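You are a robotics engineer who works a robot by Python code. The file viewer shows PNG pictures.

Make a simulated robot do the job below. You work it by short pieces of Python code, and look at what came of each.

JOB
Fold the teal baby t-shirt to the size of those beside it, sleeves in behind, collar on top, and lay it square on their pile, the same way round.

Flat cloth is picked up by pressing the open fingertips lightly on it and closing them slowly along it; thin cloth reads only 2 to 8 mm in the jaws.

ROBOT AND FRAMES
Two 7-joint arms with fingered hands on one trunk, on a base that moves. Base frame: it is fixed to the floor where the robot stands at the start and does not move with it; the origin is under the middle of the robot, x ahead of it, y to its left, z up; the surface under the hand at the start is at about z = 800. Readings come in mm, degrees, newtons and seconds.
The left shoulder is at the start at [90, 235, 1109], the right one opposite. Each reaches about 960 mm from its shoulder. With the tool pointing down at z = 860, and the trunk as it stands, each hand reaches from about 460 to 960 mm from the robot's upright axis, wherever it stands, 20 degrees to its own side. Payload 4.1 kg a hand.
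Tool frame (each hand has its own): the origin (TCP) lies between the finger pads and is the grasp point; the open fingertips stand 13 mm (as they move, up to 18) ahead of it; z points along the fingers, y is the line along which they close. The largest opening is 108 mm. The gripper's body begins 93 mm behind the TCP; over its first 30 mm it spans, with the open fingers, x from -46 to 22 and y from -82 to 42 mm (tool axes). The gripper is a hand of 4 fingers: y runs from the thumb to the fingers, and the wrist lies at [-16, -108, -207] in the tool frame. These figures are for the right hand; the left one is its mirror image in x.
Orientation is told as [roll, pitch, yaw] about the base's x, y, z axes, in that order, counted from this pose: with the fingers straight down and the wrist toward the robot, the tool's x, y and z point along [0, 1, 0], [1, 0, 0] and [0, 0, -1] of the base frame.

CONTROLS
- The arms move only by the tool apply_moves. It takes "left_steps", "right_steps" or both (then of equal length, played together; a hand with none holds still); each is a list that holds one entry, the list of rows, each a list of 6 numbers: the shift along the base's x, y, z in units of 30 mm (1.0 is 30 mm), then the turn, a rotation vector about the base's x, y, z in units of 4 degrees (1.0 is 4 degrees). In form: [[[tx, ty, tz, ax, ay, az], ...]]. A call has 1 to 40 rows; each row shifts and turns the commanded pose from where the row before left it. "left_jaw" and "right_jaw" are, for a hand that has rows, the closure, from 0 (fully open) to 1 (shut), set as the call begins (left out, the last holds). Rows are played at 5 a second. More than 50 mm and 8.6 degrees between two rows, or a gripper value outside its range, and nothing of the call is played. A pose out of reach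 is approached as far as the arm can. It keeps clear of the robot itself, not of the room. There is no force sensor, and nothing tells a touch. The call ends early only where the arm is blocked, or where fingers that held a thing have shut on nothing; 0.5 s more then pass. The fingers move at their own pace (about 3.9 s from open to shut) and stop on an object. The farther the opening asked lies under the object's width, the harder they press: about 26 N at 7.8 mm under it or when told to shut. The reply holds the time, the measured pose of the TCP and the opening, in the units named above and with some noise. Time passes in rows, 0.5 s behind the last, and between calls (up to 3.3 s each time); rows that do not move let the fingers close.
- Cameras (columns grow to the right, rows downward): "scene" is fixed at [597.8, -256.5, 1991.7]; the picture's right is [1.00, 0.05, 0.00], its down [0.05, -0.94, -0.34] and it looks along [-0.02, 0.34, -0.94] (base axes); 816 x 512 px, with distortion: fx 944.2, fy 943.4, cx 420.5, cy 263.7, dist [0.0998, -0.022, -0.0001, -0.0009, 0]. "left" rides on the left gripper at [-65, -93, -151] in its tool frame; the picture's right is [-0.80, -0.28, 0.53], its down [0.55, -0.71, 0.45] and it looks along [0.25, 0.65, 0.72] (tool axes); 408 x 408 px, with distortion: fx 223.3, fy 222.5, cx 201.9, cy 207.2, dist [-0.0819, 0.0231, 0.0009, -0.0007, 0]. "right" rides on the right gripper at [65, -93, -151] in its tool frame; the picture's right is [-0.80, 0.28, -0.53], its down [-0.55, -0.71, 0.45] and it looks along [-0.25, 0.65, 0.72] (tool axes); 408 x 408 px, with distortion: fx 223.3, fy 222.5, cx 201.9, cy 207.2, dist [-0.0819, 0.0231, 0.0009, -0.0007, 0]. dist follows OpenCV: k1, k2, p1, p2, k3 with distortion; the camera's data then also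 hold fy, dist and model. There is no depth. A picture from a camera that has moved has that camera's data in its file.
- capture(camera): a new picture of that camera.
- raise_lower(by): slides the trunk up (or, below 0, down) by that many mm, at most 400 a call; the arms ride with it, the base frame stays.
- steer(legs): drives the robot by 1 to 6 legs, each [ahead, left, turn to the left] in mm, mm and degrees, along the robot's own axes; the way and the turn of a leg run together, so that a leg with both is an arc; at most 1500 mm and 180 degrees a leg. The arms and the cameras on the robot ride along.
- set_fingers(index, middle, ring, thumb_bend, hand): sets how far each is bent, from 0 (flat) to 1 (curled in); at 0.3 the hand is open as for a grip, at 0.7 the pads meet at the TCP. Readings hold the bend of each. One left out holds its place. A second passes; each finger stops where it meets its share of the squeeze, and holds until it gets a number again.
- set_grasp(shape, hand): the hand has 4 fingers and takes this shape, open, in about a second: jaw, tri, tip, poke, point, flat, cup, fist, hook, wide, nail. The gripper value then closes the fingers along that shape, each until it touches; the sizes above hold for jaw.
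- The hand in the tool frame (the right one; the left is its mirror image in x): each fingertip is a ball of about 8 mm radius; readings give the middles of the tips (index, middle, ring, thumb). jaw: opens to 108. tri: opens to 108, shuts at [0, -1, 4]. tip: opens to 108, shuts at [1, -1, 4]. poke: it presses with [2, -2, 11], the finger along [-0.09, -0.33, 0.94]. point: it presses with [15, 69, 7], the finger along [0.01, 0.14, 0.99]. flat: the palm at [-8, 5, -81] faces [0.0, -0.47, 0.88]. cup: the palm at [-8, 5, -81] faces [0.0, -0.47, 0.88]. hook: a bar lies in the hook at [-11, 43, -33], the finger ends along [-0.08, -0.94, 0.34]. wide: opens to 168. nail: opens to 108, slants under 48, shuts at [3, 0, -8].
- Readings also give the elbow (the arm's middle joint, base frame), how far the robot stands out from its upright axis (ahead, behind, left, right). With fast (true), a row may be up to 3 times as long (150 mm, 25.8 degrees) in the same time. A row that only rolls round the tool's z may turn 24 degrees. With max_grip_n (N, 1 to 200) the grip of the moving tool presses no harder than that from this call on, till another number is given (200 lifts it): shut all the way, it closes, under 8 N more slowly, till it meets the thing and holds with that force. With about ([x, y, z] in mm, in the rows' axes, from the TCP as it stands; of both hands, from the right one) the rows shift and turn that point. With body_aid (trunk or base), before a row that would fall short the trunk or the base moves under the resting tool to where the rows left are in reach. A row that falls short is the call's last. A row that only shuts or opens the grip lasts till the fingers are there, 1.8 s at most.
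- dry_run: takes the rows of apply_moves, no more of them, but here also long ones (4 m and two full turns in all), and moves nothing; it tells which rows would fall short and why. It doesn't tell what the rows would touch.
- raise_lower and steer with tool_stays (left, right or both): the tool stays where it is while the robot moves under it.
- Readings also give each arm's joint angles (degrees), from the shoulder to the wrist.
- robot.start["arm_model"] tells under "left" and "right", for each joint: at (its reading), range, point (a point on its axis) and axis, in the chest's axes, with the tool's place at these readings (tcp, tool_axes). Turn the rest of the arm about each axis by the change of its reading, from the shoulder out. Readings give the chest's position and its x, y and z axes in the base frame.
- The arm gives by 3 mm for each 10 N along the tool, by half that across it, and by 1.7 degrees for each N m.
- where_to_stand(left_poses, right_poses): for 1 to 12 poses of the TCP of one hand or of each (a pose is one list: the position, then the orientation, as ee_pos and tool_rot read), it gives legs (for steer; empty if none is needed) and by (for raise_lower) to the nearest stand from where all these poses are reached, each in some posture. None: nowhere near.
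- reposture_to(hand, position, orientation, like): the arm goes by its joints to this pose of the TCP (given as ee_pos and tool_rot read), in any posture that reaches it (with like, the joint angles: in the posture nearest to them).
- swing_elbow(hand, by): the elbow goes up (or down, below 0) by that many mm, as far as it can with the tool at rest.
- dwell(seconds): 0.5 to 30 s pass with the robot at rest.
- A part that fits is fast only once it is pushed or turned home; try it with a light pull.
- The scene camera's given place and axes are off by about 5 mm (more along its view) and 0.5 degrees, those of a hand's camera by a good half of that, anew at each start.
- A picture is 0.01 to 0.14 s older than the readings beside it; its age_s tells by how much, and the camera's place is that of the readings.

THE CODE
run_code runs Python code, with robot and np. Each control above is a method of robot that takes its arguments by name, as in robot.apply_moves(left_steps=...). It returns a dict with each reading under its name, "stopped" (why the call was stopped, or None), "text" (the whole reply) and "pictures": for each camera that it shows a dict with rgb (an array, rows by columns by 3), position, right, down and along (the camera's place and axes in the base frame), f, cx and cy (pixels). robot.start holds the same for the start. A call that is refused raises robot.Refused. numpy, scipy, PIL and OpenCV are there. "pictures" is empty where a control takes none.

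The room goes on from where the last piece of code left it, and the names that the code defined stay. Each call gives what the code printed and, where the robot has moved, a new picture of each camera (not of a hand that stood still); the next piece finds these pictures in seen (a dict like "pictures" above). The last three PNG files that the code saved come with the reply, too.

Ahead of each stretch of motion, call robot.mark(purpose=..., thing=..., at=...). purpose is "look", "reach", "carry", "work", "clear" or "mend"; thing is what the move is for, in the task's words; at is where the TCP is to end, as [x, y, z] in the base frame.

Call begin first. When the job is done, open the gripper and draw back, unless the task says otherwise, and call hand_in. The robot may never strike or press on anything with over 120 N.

Request:
begin()

```text
The code runs in /workdir/runs/start0.
t: 0.0
left_ee_pos: [623.8, 233.0, 1047.3]
left_tool_rot: [0.1, 0.1, 0.0]
left_width: 107.6
left_shape: jaw
left_bend: [0.3, 0.3, 0.3, 0.3]
left_fingertips: [[-8.9, 60.9, 4.4], [10.5, 62.2, 4.3], [28.6, 62.6, -0.5], [6.6, -60.7, 2.4]]
left_joint angles: [68.6, 65.6, -42.1, 124.8, 65.9, -94.8, 67.5]
left_elbow: [350.0, 518.0, 1117.0]
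right_ee_pos: [515.5, -223.1, 1011.9]
right_tool_rot: [0.0, 0.1, 0.1]
right_width: 108.0
right_shape: jaw
right_bend: [0.3, 0.3, 0.3, 0.3]
right_fingertips: [[9.4, 60.8, 3.9], [-9.5, 61.9, 4.1], [-27.9, 61.9, 0.4], [-6.6, -60.9, 1.9]]
right_joint angles: [65.9, 72.0, -34.1, 124.8, -108.0, 95.2, -118.4]
right_elbow: [315.0, -546.0, 1129.0]
trunk travel left (down, up): [-603.0, 337.0]
robot x, y, heading: [1.1, -0.5, -0.1]
stands out: [710.0, 290.0, 590.0, 620.0]
chest position: [4.3, -0.1, 1095.9]
chest axes: [[1.0, 0.0, -0.0039], [0.0, 1.0, 0.0001], [0.0039, -0.0001, 1.0]]
at 0 s; pictures: scene, right, left
```

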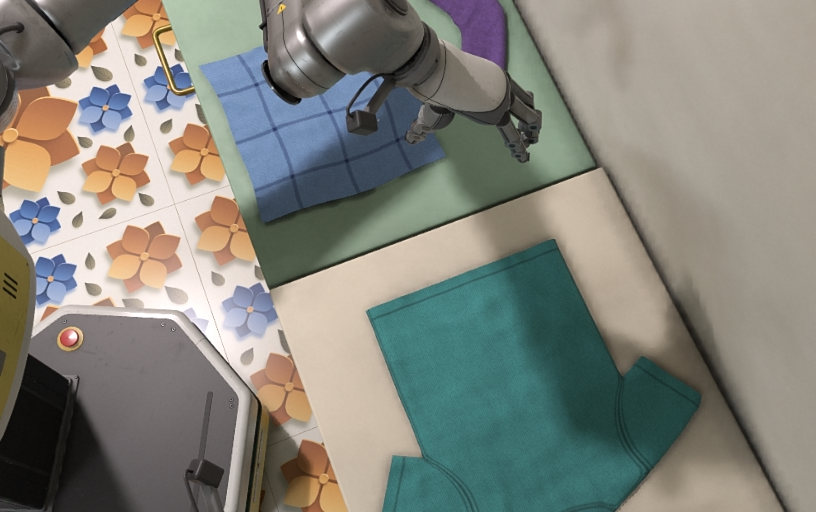

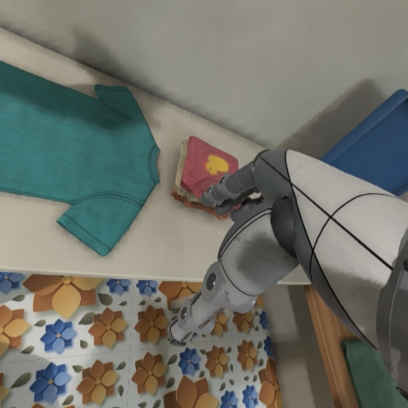

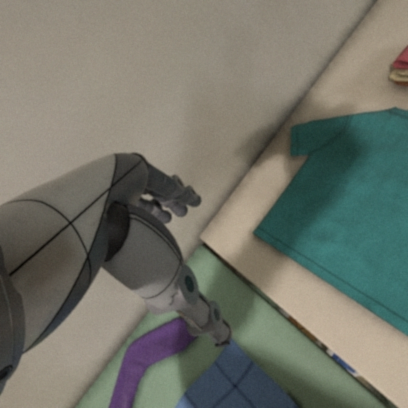

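```python
import cv2, json
from PIL import Image
S=robot.start
print(S.keys())
for k,p in S['pictures'].items():
    print(k,{a:(b if a!='rgb' else b.shape) for a,b in p.items()})
print(S['arm_model'])
def save(name,rgb,scale=2,crop=None):
    im=Image.fromarray(np.asarray(rgb).astype(np.uint8))
    if crop: im=im.crop(crop)
    im=im.resize((int(im.width*scale),int(im.height*scale)),Image.LANCZOS)
    im.save(name)
save('s.png',S['pictures']['scene']['rgb'],2)
save('r.png',S['pictures']['right']['rgb'],3)
save('l.png',S['pictures']['left']['rgb'],3)
```

```text
dict_keys(['stopped', 'text', 't', 'left_ee_pos', 'left_tool_rot', 'left_width', 'left_shape', 'left_bend', 'left_fingertips', 'left_joint angles', 'left_elbow', 'right_ee_pos', 'right_tool_rot', 'right_width', 'right_shape', 'right_bend', 'right_fingertips', 'right_joint angles', 'right_elbow', 'trunk travel left (down, up)', 'robot x, y, heading', 'stands out', 'chest position', 'chest axes', 'pictures', 'arm_model'])
scene {'position': array([ 597.8, -256.5, 1991.7]), 'right': array([0.9985, 0.0545, 0.    ]), 'down': array([ 0.0512, -0.9383, -0.342 ]), 'along': array([-0.0186,  0.3415, -0.9397]), 'f': 944.2, 'cx': 420.5, 'cy': 263.7, 'fy': 943.4, 'dist': array([ 0.0998, -0.022 , -0.0001, -0.0009,  0.    ]), 'model': 'radial', 'age_s': 0.023, 'rgb': (512, 816, 3)}
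right {'position': array([ 422.4, -157.5, 1163.7]), 'right': array([ 0.2845, -0.7977,  0.5318]), 'down': array([-0.7061, -0.5495, -0.4466]), 'along': array([ 0.6485, -0.2484, -0.7195]), 'f': 223.3, 'cx': 201.9, 'cy': 207.2, 'fy': 222.5, 'dist': array([-0.0819,  0.0231,  0.0009, -0.0007,  0.    ]), 'model': 'radial', 'age_s': 0.025, 'rgb': (408, 408, 3)}
left {'position': array([ 530.1,  168.5, 1198.8]), 'right': array([-0.2841, -0.7972, -0.5327]), 'down': array([-0.7066,  0.5497, -0.4457]), 'along': array([ 0.6481,  0.2497, -0.7195]), 'f': 223.3, 'cx': 201.9, 'cy': 207.2, 'fy': 222.5, 'dist': array([-0.0819,  0.0231,  0.0009, -0.0007,  0.    ]), 'model': 'radial', 'age_s': 0.044, 'rgb': (408, 408, 3)}
{'left': {'at': [68.59, 65.64, -42.13, 124.8, 65.93, -94.79, 67.52], 'range': [[-66.0, 170.0], [-23.0, 147.0], [-147.0, 147.0], [2.0, 144.0], [-164.0, 164.0], [-115.0, 115.0], [-172.0, 172.0]], 'point': [[65.7, 165.8, 0.5], [85.9, 235.3, 13.8], [156.8, 325.6, 12.9], [345.6, 518.3, 22.1], [401.5, 431.0, 59.6], [506.1, 249.2, 162.8], [539.5, 249.2, 119.1]], 'axis': [[0.0012, -0.9554, -0.2954], [0.3615, -0.275, 0.8909], [-0.6175, -0.7865, 0.0078], [0.2755, -0.2256, -0.9345], [-0.2526, 0.9209, -0.2968], [-0.7345, -0.3821, -0.5608], [-0.6066, -0.0008, 0.795]], 'slides': [False, False, False, False, False, False, False], 'tcp': [615.6, 233.2, -43.5], 'tool_axes': [[-0.0003, 1.0, 0.0007], [1.0, 0.0003, 0.006], [0.006, 0.0007, -1.0]]}, 'right': {'at': [65.85, 72.02, -34.11, 124.77, -107.96, 95.19, -118.4], 'range': [[-66.0, 170.0], [-23.0, 147.0], [-147.0, 147.0], [2.0, 144.0], [-164.0, 164.0], [-115.0, 115.0], [-172.0, 172.0]], 'point': [[65.7, -165.5, 0.6], [85.5, -235.3, 12.9], [145.9, -333.0, 15.1], [310.6, -546.0, 34.3], [371.6, -466.8, 80.8], [398.0, -239.1, 126.6], [431.4, -239.1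, 82.9]], 'axis': [[-0.0012, -0.9553, 0.2956], [-0.4056, -0.2698, -0.8733], [0.5256, -0.8505, 0.0186], [-0.3917, -0.2225, 0.8928], [0.3207, 0.8765, 0.3591], [-0.6996, 0.4748, -0.534], [0.607, 0.0004, -0.7947]], 'slides': [False, False, False, False, False, False, False], 'tcp': [507.6, -222.9, -79.7], 'tool_axes': [[-0.001, 1.0, -0.0002], [1.0, 0.001, 0.0064], [0.0064, -0.0002, -1.0]]}}
at 0 s; pictures: s.png, r.png, l.png
```

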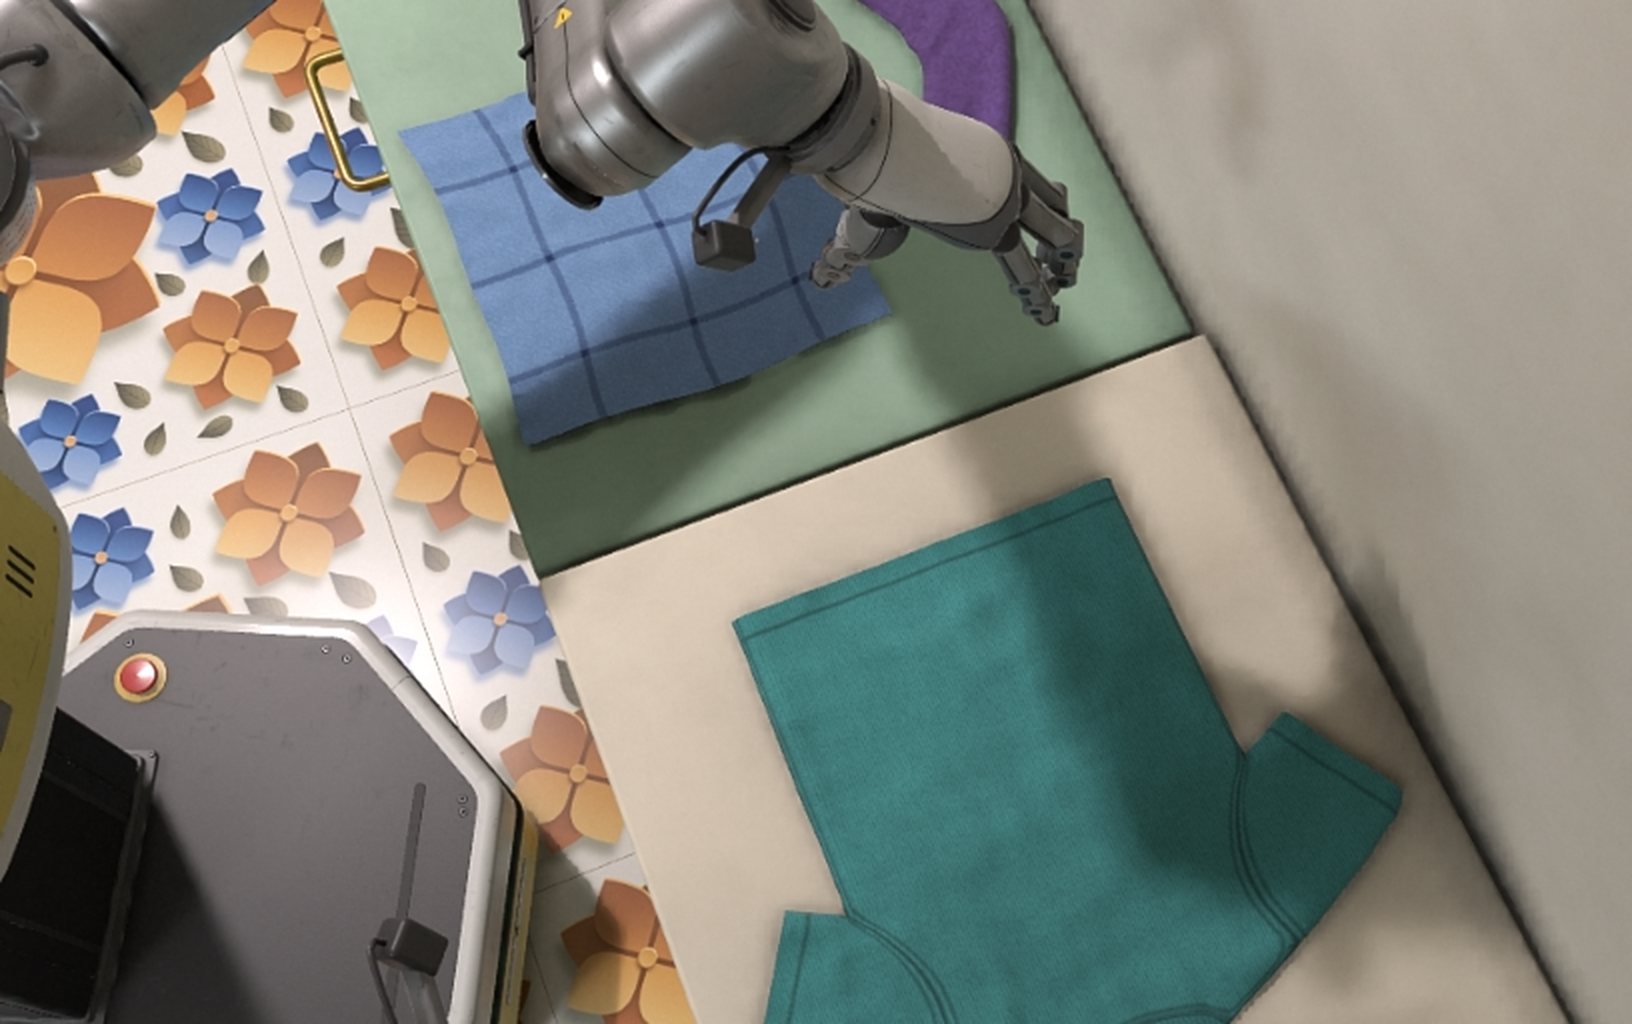

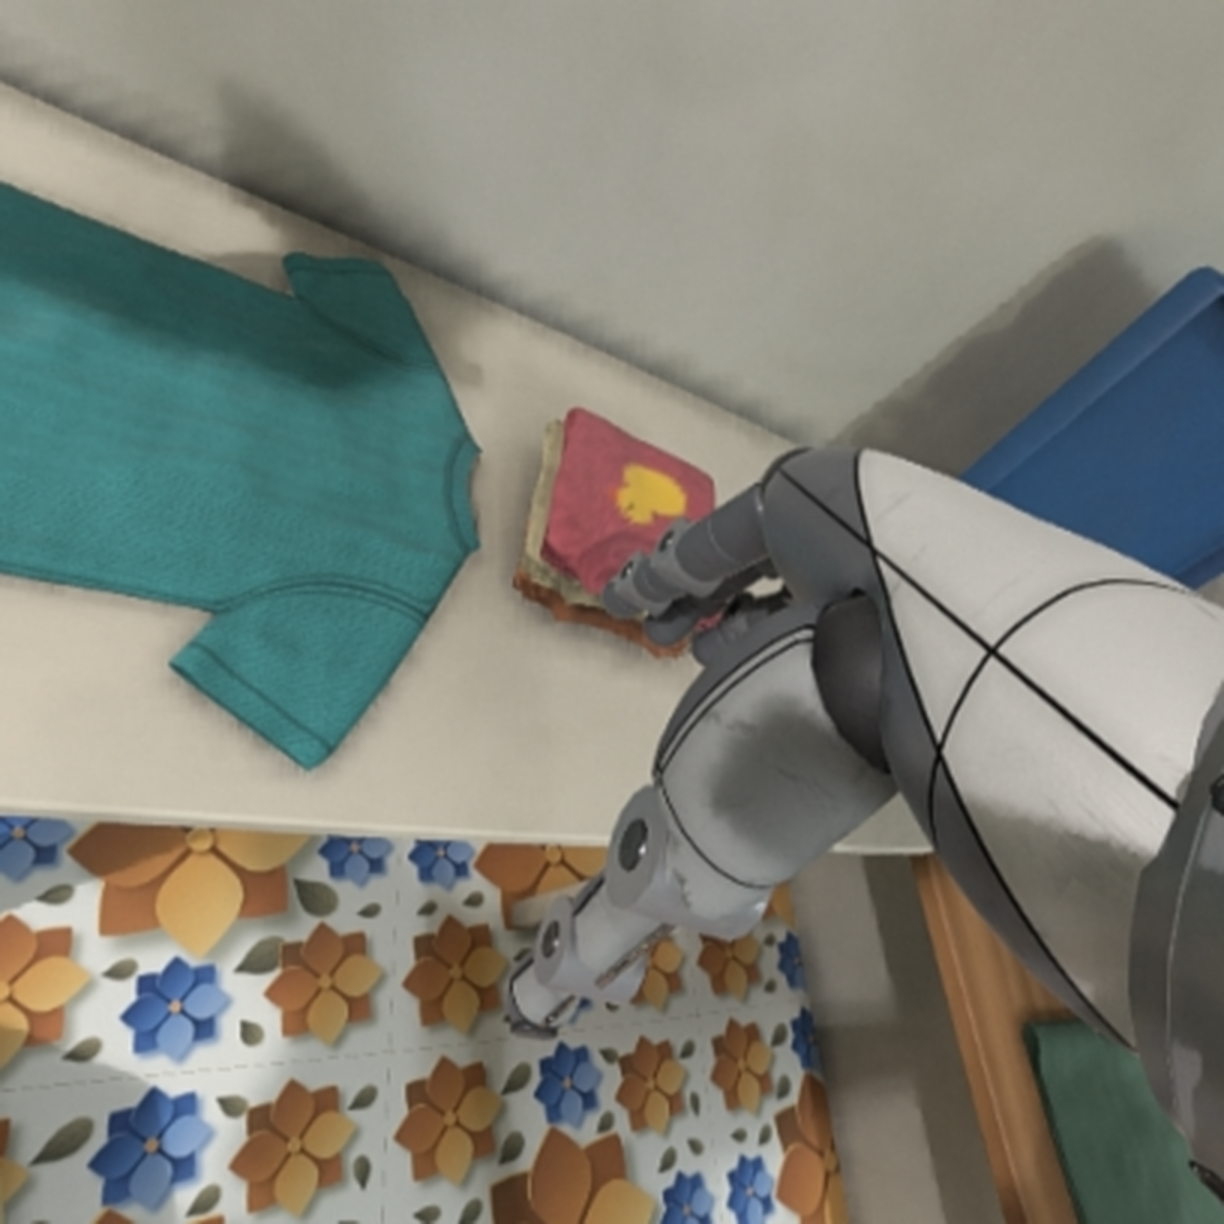

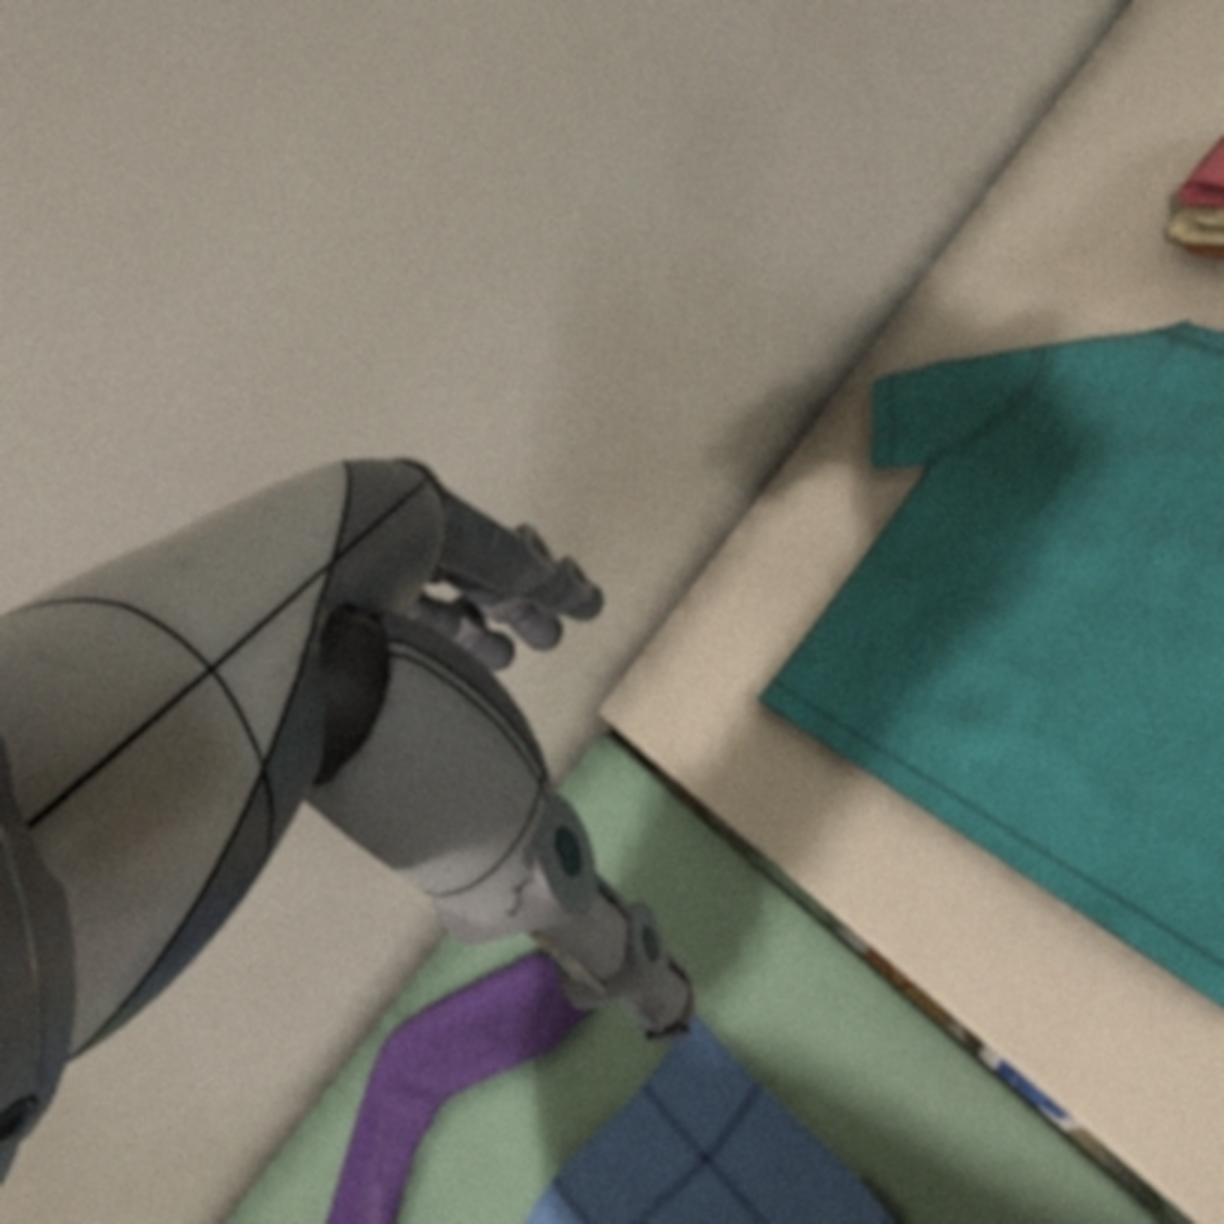

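```python
def K(p): return np.array([[p['f'],0,p['cx']],[0,p['fy'],p['cy']],[0,0,1.]])
def Rc(p): return np.array([p['right'],p['down'],p['along']],float)
def ray(p,u,v):
    n=cv2.undistortPointsIter(np.array([[[u,v]]],float),K(p),np.array(p['dist'],float),None,None,(3,100,1e-9))[0,0]
    d=Rc(p).T@np.array([n[0],n[1],1.]); return np.array(p['position'],float),d/np.linalg.norm(d)
def onz(p,u,v,z):
    o,d=ray(p,u,v); return o+d*(z-o[2])/d[2]
def proj(p,P):
    P=np.asarray(P,float).reshape(-1,3); c=(P-p['position'])@Rc(p).T
    x=c[:,0]/c[:,2]; y=c[:,1]/c[:,2]; k1,k2,p1,p2,k3=p['dist']; r2=x*x+y*y
    g=1+k1*r2+k2*r2**2+k3*r2**3
    xd=x*g+2*p1*x*y+p2*(r2+2*x*x); yd=y*g+p1*(r2+2*y*y)+2*p2*x*y
    uv=np.stack([p['f']*xd+p['cx'],p['fy']*yd+p['cy']],1)
    uv[(c[:,2]<=0)|(r2>3)]=-1e4
    return uv
def tri(obs):
    A=np.zeros((3,3));b=np.zeros(3);rs=[]
    for p,u,v in obs:
        o,d=ray(p,u,v);M=np.eye(3)-np.outer(d,d);A+=M;b+=M@o;rs.append((o,M))
    X=np.linalg.solve(A,b); return X.round(1),[round(float(np.linalg.norm(M@(X-o))),1) for o,M in rs]
def ortho(p,z,x0,x1,y0,y1,s=1.5,grid=50):
    # picture: up = +x, left = +y
    xs=x1-np.arange(int((x1-x0)*s))/s; ys=y1-np.arange(int((y1-y0)*s))/s
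    X,Y=np.meshgrid(xs,ys,indexing='ij')
    uv=proj(p,np.stack([X.ravel(),Y.ravel(),np.full(X.size,z)],1)).astype(np.float32)
    im=cv2.remap(np.ascontiguousarray(p['rgb']).astype(np.uint8),uv[:,0].reshape(X.shape),uv[:,1].reshape(X.shape),cv2.INTER_CUBIC)
    if grid:
        ov=im.copy()
        for x in range(int(np.ceil(x0/grid))*grid,int(x1),grid):
            r=int(round((x1-x)*s)); cv2.line(ov,(0,r),(im.shape[1],r),(255,255,255),1); cv2.putText(im,str(x),(2,r-2),0,0.4,(255,255,0),1);cv2.putText(ov,str(x),(2,r-2),0,0.4,(255,255,0),1)
        for y in range(int(np.ceil(y0/grid))*grid,int(y1),grid):
            c=int(round((y1-y)*s)); cv2.line(ov,(c,0),(c,im.shape[0]),(255,255,255),1); cv2.putText(im,str(y),(c+2,12),0,0.4,(255,255,0),1);cv2.putText(ov,str(y),(c+2,12),0,0.4,(255,255,0),1)
        im=cv2.addWeighted(im,0.7,ov,0.3,0)
    return im
P0=S['pictures']; sc,rc,lc=P0['scene'],P0['right'],P0['left']
def a2(x,s): return (x+0.5)/s-0.5
print('far hem',tri([(sc,a2(1110,2),a2(478,2)),(lc,a2(760,3),a2(698,3))]))
print('table corner',tri([(sc,a2(1205,2),a2(335,2)),(lc,a2(600,3),a2(714,3))]))
print('far sleeve low',tri([(sc,a2(1284,2),a2(712,2)),(lc,a2(873,3),a2(467,3)),(rc,a2(284,3),a2(256,3))]))
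print('far sleeve up',tri([(sc,a2(1403,2),a2(793,2)),(lc,a2(875,3),a2(380,3)),(rc,a2(383,3),a2(263,3))]))
print('far armpit',tri([(sc,a2(1245,2),a2(753,2)),(lc,a2(925,3),a2(465,3)),(rc,a2(293,3),a2(295,3))]))
print('near armpit',tri([(sc,a2(846,2),a2(914,2)),(rc,a2(216,3),a2(611,3))]))
print('near sleeve low',tri([(sc,a2(786,2),a2(910,2)),(rc,a2(169,3),a2(664,3))]))
print('far neck',tri([(lc,a2(1187,3),a2(321,3)),(rc,a2(481,3),a2(451,3))]))
for n,p in P0.items():
    Image.fromarray(ortho(p,800,350,1100,-750,250,1.3)).save('o_'+n+'.png')
```

```text
far hem (array([754.9, 225. , 797.4]), [1.6, 1.6])
table corner (array([820.9, 340.9, 790.1]), [2.9, 2.9])
far sleeve low (array([865.7,  68.8, 804.4]), [4.0, 3.0, 3.2])
far sleeve up (array([938.4,  21.6, 803.5]), [4.8, 2.1, 3.5])
far armpit (array([841.5,  42. , 800.4]), [4.6, 2.3, 2.7])
near armpit (array([590.7, -78.2, 811.5]), [2.4, 2.4])
near sleeve low (array([553.6, -78.4, 811.7]), [1.9, 1.9])
far neck (array([ 821.8, -134. ,  800.5]), [1.2, 1.2])
at 0 s; pictures: o_scene.png, o_right.png, o_left.png
```

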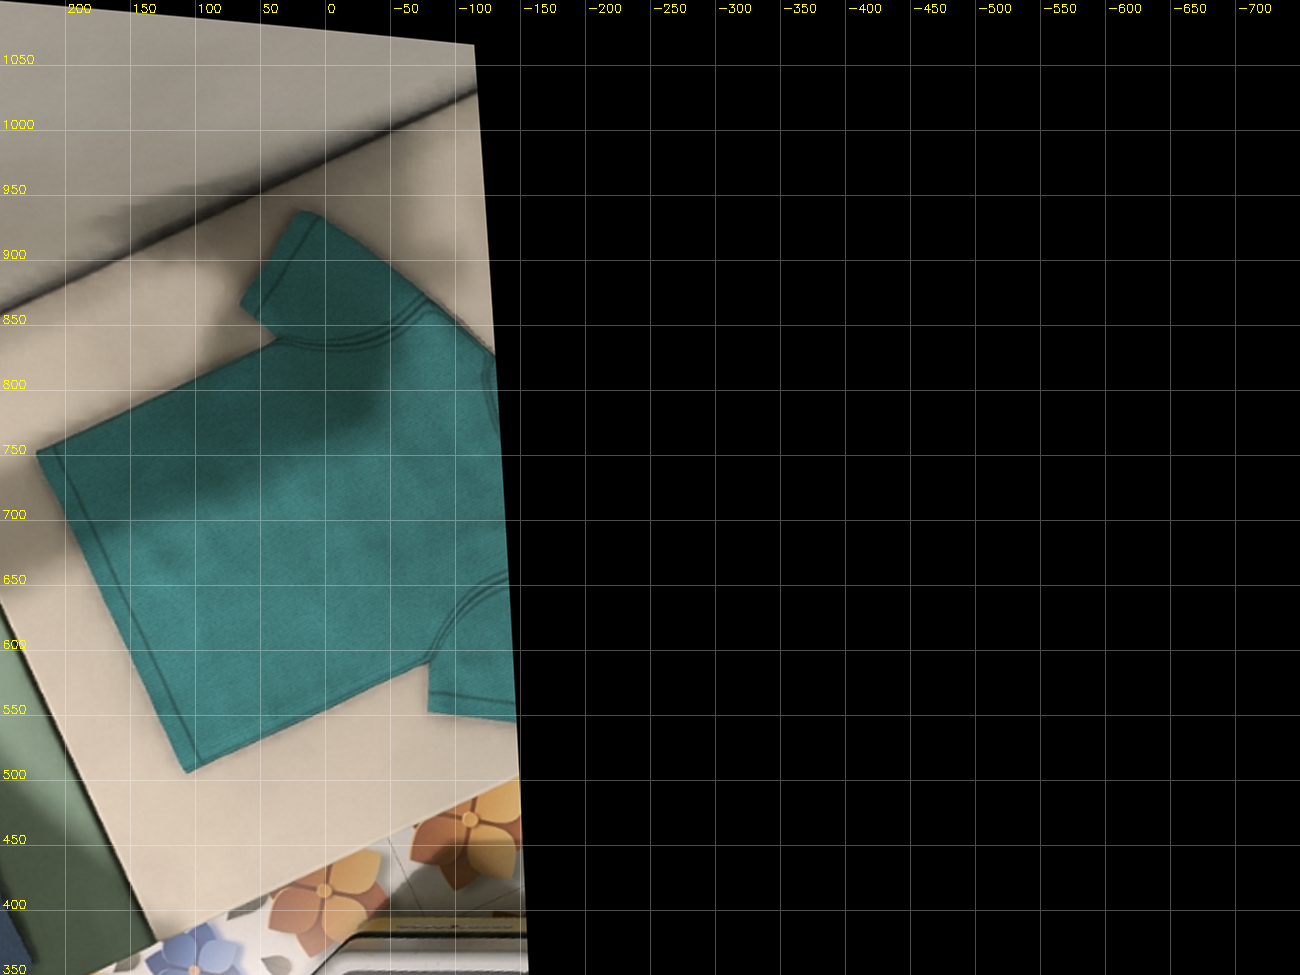

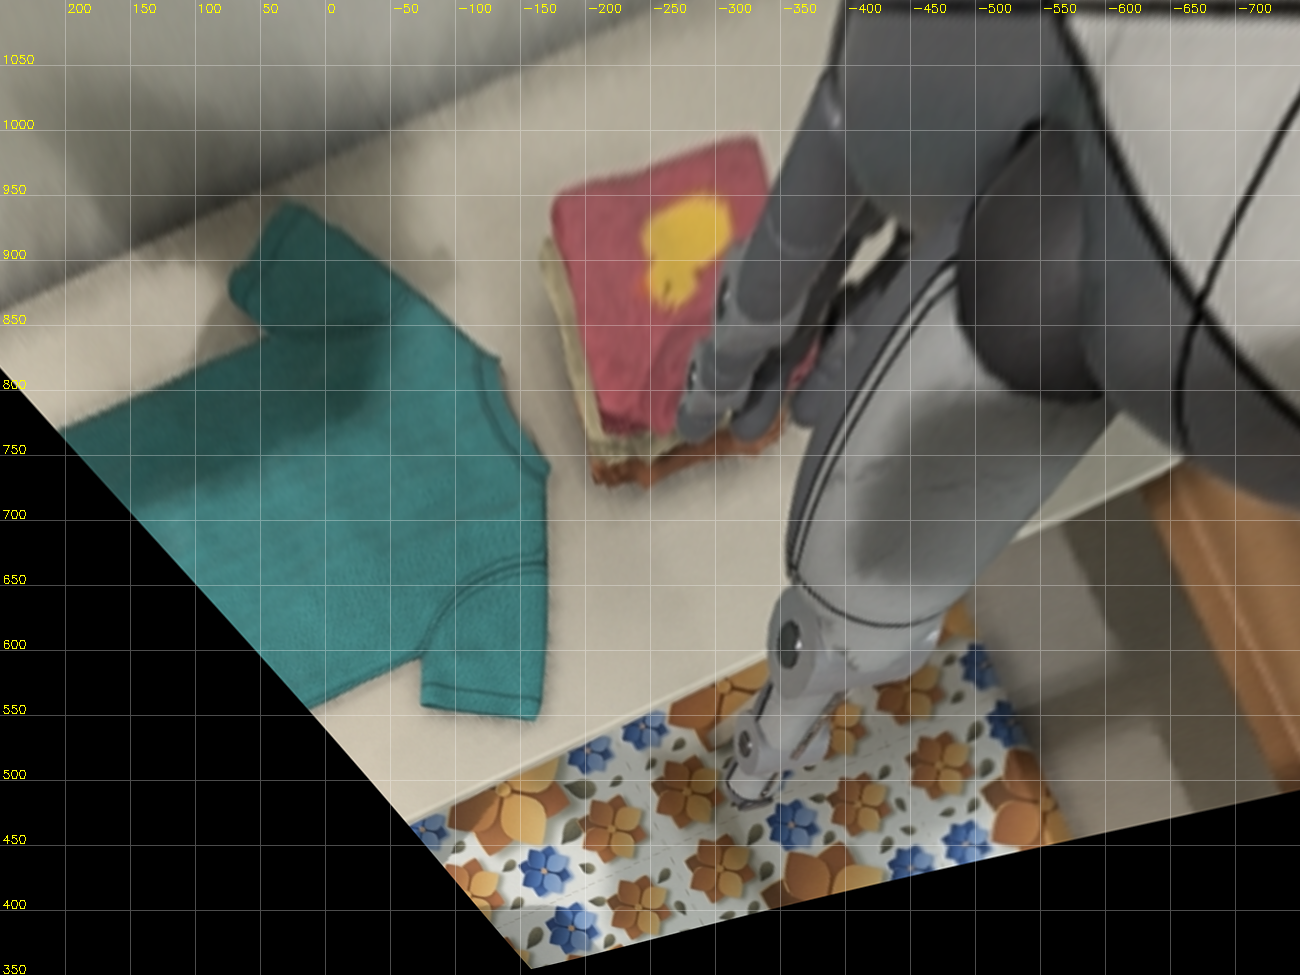

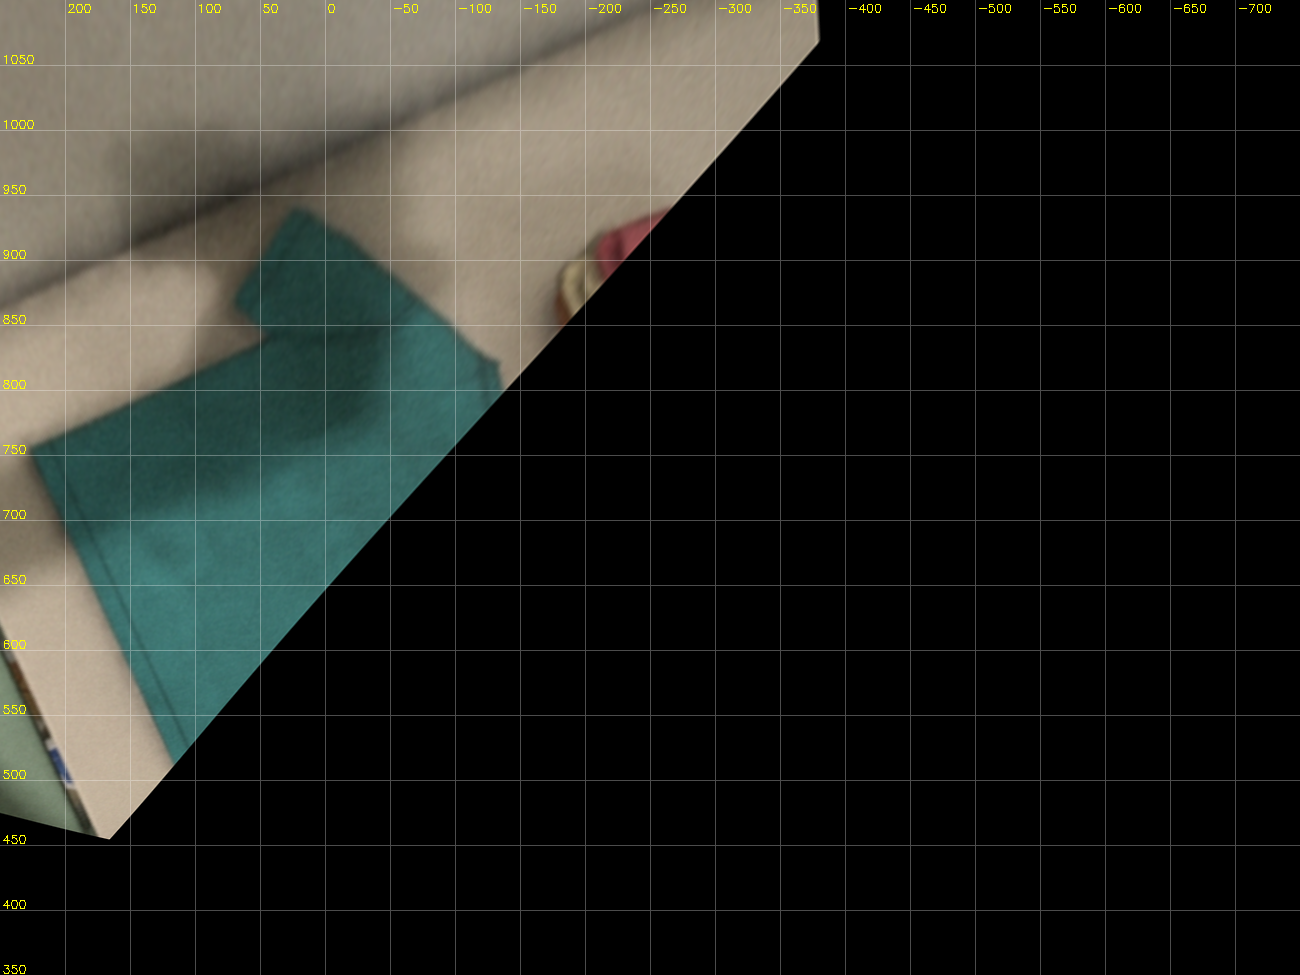

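```python
from scipy.spatial.transform import Rotation as Rot
from scipy.optimize import least_squares
a=onz(sc,a2(541,2),a2(580,2),800); b=onz(sc,a2(696,2),a2(1020,2),800); c=onz(rc,a2(0,3),a2(808,3),800); d=onz(rc,a2(930,3),a2(848,3),800)
w1=onz(sc,a2(1205,2),a2(335,2),800); w2=onz(sc,a2(1568,2),a2(1020,2),800)
for p,q in((a,b),(c,d),(w1,w2)): print(p.round(),q.round(),np.degrees(np.arctan2(q[0]-p[0],p[1]-q[1])))
TH=np.radians(24.8)
RT=Rot.from_euler('z',TH).as_matrix()   # table->base
def T2B(p): return RT@np.asarray(p,float)
def B2T(p): return RT.T@np.asarray(p,float)
print([B2T(x).round() for x in (a,b,c,d,w1,w2)])
pts={'near hem':(732,623),'far hem':(1110,478),'far pit':(1245,753),'far sl low':(1284,712),'far sl up':(1403,793),'near pit':(846,914),'near sl low':(786,910),'far sh':(1300,942),'far neck':(1232,1018)}
for k,(x,y) in pts.items(): print(k,B2T(onz(sc,a2(x,2),a2(y,2),802)).round(1))
ptr={'near pit':(216,611),'near sl low':(169,664),'near sl up':(311,771),'near sh':(432,614),'near neck':(480,546),'far neck':(481,451),'far sl up':(383,263),'far sl low':(284,256),'far pit':(293,295)}
for k,(x,y) in ptr.items(): print('R',k,B2T(onz(rc,a2(x,3),a2(y,3),802)).round(1))
R0=np.array([[0,1,0],[1,0,0],[0,0,-1.]]).T
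def Rtool(yaw=0,pitch=0,roll=0):
    # table frame: pitch>0 = fingers point toward tool +y (away from wrist); roll about tool y
    return Rot.from_euler('z',yaw,degrees=True).as_matrix()@Rot.from_euler('y',-pitch,degrees=True).as_matrix()@Rot.from_euler('x',roll,degrees=True).as_matrix()@R0
AM=S['arm_model']
def fk(h,q,full=False):
    m=AM[h]; R=np.eye(3); t=np.zeros(3); pts=[]
    for i in range(7):
        p=np.array(m['point'][i]); ax=np.array(m['axis'][i]); ax=ax/np.linalg.norm(ax)
        pts.append(R@p+t)
        Ri=Rot.from_rotvec(ax*np.radians(q[i]-m['at'][i])).as_matrix()
        t=R@(p-Ri@p)+t; R=R@Ri
    out=(R@np.array(m['tcp'])+t, R@np.array(m['tool_axes']).T)
    return out+(pts,) if full else out
def ik(h,pT,RTt,stand,q0=None,zc=1096):
    m=AM[h]; lo,hi=np.array(m['range']).T
    p=np.array(pT,float)-np.array([stand[0]+4,stand[1],zc]); q0=np.array(m['at'] if q0 is None else q0,float)
    def f(q):
        P,R=fk(h,q); return np.r_[P-p,300*Rot.from_matrix(R@RTt.T).as_rotvec(),0.02*(q-q0)]
    r=least_squares(f,np.clip(q0,lo+3,hi-3),bounds=(lo+2,hi-2))
    return r.x, float(np.linalg.norm(r.fun[:6]))
tests=[('left',(760,-135,812),Rtool()),('left',(650,-135,825),Rtool(0,35)),('left',(520,-135,812),Rtool()),('left',(630,-135,825),Rtool(0,-30)),
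('right',(820,-365,812),Rtool()),('right',(600,-365,825),Rtool(0,35)),('right',(465,-360,812),Rtool()),('right',(680,-360,825),Rtool(0,-30)),
('left',(640,-130,812),Rtool(-90)),('left',(640,-450,830),Rtool(-90,-30)),('left',(640,-295,812),Rtool(-90,20)),('left',(570,-560,1030),Rtool(-8,0)),('left',(730,-585,875),Rtool(-8,-25)),
('right',(640,-130,812),Rtool(90)),('right',(640,-450,830),Rtool(90,30))]
for stand in[(-30,-380),(-30,-450),(0,-420)]:
    print(stand)
    for h,p,R in tests:
        q,e=ik(h,p,R,stand); print('  ',h,p,q.round(),round(e,1))
```

```text
[377. 129. 800.] [ 503. -147.  800.] 24.502967112394867
[467. -62. 800.] [ 747. -655.  800.] 25.27382563201027
[819. 333. 800.] [1029. -115.  800.] 25.165427379784415
[array([397., -41., 800.]), array([ 395., -345.,  800.]), array([ 398., -253.,  800.]), array([ 403., -908.,  800.]), array([883., -41., 800.]), array([ 886., -536.,  800.])]
near hem [ 503.5 -116.6  802. ]
far hem [ 776.9 -114.9  802. ]
far pit [ 778.2 -318.9  802. ]
far sl low [ 813.2 -303.8  802. ]
far sl up [ 859.  -378.2  802. ]
near pit [ 503.3 -319.8  802. ]
near sl low [ 469.5 -303.7  802. ]
far sh [ 757.1 -437.7  802. ]
far neck [ 698.4 -463.2  802. ]
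R near pit [ 509.2 -316.4  802. ]
R near sl low [ 474.5 -301.   802. ]
R near sl up [ 427.2 -376.2  802. ]
R near sh [ 536.1 -436.2  802. ]
R near neck [ 599.3 -467.9  802. ]
R far neck [ 689.7 -466.7  802. ]
R far sl up [ 868.  -372.2  802. ]
R far sl low [ 823.4 -299.6  802. ]
R far pit [ 782.8 -313.1  802. ]
(-30, -380)
   left (760, -135, 812) [ 59.  47. -58.  86.  45. -65.  54.] 0.0
   left (650, -135, 825) [ 30.  54. -52. 115. -15. -59.  83.] 0.0
   left (520, -135, 812) [ 38.  65. -53. 136.  32. -81.  76.] 0.0
   left (630, -135, 825) [ 61.  50. -53.  94.  72. -92.  51.] 0.0
   right (820, -365, 812) [  79.   11.  -48.   29. -137.   59. -146.] 0.0
   right (600, -365, 825) [  94.   26. -103.  111. -162.   92.  -58.] 0.0
   right (465, -360, 812) [  64.   28.  -60.  118. -144.  106.  -95.] 0.0
   right (680, -360, 825) [  78.   15.  -49.   40. -121.   90. -146.] 0.0
   left (640, -130, 812) [ 49.  46. -29.  85.  93. -87. -54.] 0.0
   left (640, -450, 830) [ 79.  11. -62.  65.  77. -89. -24.] 0.0
   left (640, -295, 812) [ 46.  32. -25.  86.  95. -77. -51.] 0.0
   left (570, -560, 1030) [  92.   14.  -61.   96.   55. -100.   85.] 0.0
   left (730, -585, 875) [ 98.  -9. -81.  21.  90. -72.  43.] 43.1
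   right (640, -130, 812) [ 102.   13. -109.   71.  -90.   15. -170.] 133.5
   right (640, -450, 830) [  92.   45. -112.   68. -162.  -52. -110.] 0.0
(-30, -450)
   left (760, -135, 812) [ 56.  52. -55.  85.  49. -62.  47.] 0.0
   left (650, -135, 825) [ 20.  55. -38. 114. -11. -49.  73.] 0.0
   left (520, -135, 812) [ 31.  74. -47. 134.  36. -71.  70.] 0.0
   left (630, -135, 825) [ 58.  56. -51.  92.  73. -90.  44.] 0.0
   right (820, -365, 812) [  86.   -3.  -20.    7. -162.   52. -152.] 5.3
   right (600, -365, 825) [  91.   18.  -96.  102. -162.   94.  -65.] 0.0
   right (465, -360, 812) [  69.   18.  -62.  109. -145.  106.  -93.] 0.0
   right (680, -360, 825) [  83.    4.  -45.   24. -125.   86. -148.] 0.1
   left (640, -130, 812) [ 47.  49. -25.  80.  95. -92. -61.] 0.0
   left (640, -450, 830) [ 75.  20. -61.  76.  78. -91. -24.] 0.0
   left (640, -295, 812) [ 44.  35. -19.  84.  97. -83. -56.] 0.0
   left (570, -560, 1030) [  88.   23.  -59.  107.   56. -102.   85.] 0.0
   left (730, -585, 875) [ 97.  -5. -80.  21.  90. -75.  37.] 15.2
   right (640, -130, 812) [ 101.    5. -105.   62.  -90.   18. -170.] 142.8
   right (640, -450, 830) [  92.   39. -110.   68. -162.  -46. -108.] 0.0
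(0, -420)
   left (760, -135, 812) [ 54.  53. -56.  93.  45. -65.  54.] 0.0
   left (650, -135, 825) [ 21.  57. -45. 120. -15. -55.  80.] 0.0
   left (520, -135, 812) [ 31.  72. -49. 140.  32. -77.  75.] 0.0
   left (630, -135, 825) [ 57.  57. -52. 101.  73. -91.  51.] 0.0
   right (820, -365, 812) [  79.   11.  -51.   37. -139.   64. -138.] 0.0
   right (600, -365, 825) [  92.   21.  -98.  111. -162.   99.  -61.] 0.0
   right (465, -360, 812) [  66.   21.  -62.  117. -144.  110.  -90.] 0.0
   right (680, -360, 825) [  78.   13.  -50.   45. -120.   91. -139.] 0.0
   left (640, -130, 812) [ 44.  51. -26.  90.  96. -88. -54.] 0.0
   left (640, -450, 830) [ 75.  19. -62.  81.  77. -91. -17.] 0.0
   left (640, -295, 812) [ 41.  36. -22.  93.  96. -79. -50.] 0.0
   left (570, -560, 1030) [  90.   19.  -60.  108.   57. -105.   90.] 0.0
   left (730, -585, 875) [ 98.  -8. -79.  21.  89. -77.  41.] 6.2
   right (640, -130, 812) [ 101.    9. -105.   69.  -90.   19. -170.] 123.8
   right (640, -450, 830) [  92.   45. -110.   77. -162.  -43. -110.] 0.0
at 0 s; pictures: none, as the robot has not moved
```

```python
tgt=T2B([0,-360,0]); h=TH/2
leg=Rot.from_euler('z',-h).apply(tgt-np.array([1,-0.5,0]))/(np.sin(h)/h)
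print(leg)
robot.mark(purpose='reach',thing='teal baby t-shirt',at=[float(x) for x in T2B([515,-583,1012])])
r=robot.steer(legs=[[float(leg[0]),float(leg[1]),24.9]])
print(r['text'])
```

```text
[  77.03536985 -353.65322403    0.        ]
t: 2.8
left_ee_pos: [621.3, 136.7, 1047.3]
left_tool_rot: [0.1, 0.2, 24.6]
left_width: 107.6
left_shape: jaw
left_bend: [0.3, 0.3, 0.3, 0.3]
left_fingertips: [[-8.9, 60.9, 4.4], [10.5, 62.2, 4.3], [28.6, 62.6, -0.5], [6.6, -60.7, 2.4]]
left_joint angles: [68.7, 65.6, -42.2, 124.7, 66.0, -94.8, 67.5]
left_elbow: [253.0, 282.0, 1117.0]
right_ee_pos: [712.8, -323.1, 1011.7]
right_tool_rot: [0.0, 0.2, 24.7]
right_width: 108.0
right_shape: jaw
right_bend: [0.3, 0.3, 0.3, 0.3]
right_fingertips: [[9.4, 60.8, 3.9], [-9.5, 61.9, 4.1], [-27.9, 61.9, 0.4], [-6.6, -60.9, 1.9]]
right_joint angles: [65.9, 72.0, -34.1, 124.7, -107.9, 95.2, -118.5]
right_elbow: [664.0, -700.0, 1129.0]
trunk travel left (down, up): [-603.0, 337.0]
robot x, y, heading: [148.1, -332.9, 24.6]
stands out: [710.0, 290.0, 590.0, 620.0]
chest position: [154.9, -333.1, 1095.9]
chest axes: [[0.9092, 0.4164, -0.0041], [-0.4164, 0.9092, 0.0006], [0.004, 0.0012, 1.0]]
at 3 s; pictures: scene, right, left
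```

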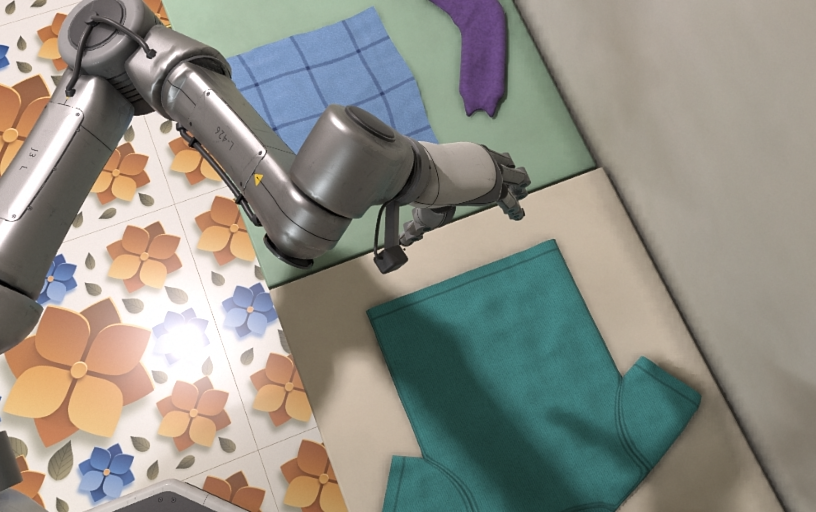

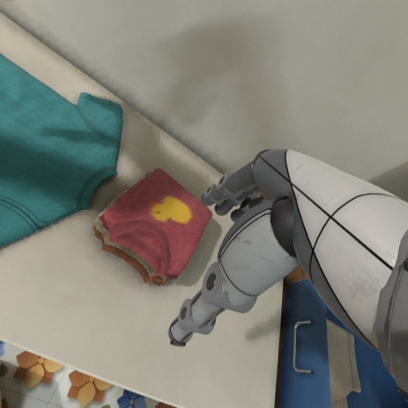

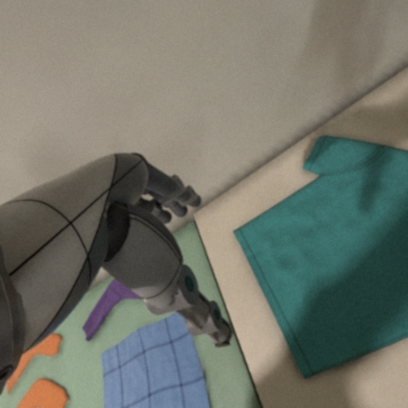

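```python
P1=dict(seen)
def avgcap(cam,n=6):
    ps=[robot.capture(camera=cam)['pictures'][cam] for i in range(n)]
    p=dict(ps[-1]); p['rgb']=np.mean([q['rgb'].astype(float) for q in ps],0).round().astype(np.uint8)
    for k in('position','right','down','along'): p[k]=np.mean([q[k] for q in ps],0)
    print(cam,np.std([q['position'] for q in ps],0).round(2))
    return p
r1=avgcap('right'); l1=avgcap('left')
def toT(p):
    q=dict(p)
    for k in('position','right','down','along'): q[k]=B2T(p[k])
    return q
save('a.png',r1['rgb'],7,(80,150,240,300))
save('b.png',rc['rgb'],9,(155,120,265,230))
Image.fromarray(np.hstack([ortho(toT(r1),850,500,800,-720,-440,2.5),ortho(toT(rc),850,500,800,-720,-440,2.5)])).save('c.png')
```

```text
right [0. 0. 0.]
left [0. 0. 0.]
at 3 s; pictures: a.png, b.png, c.png
```

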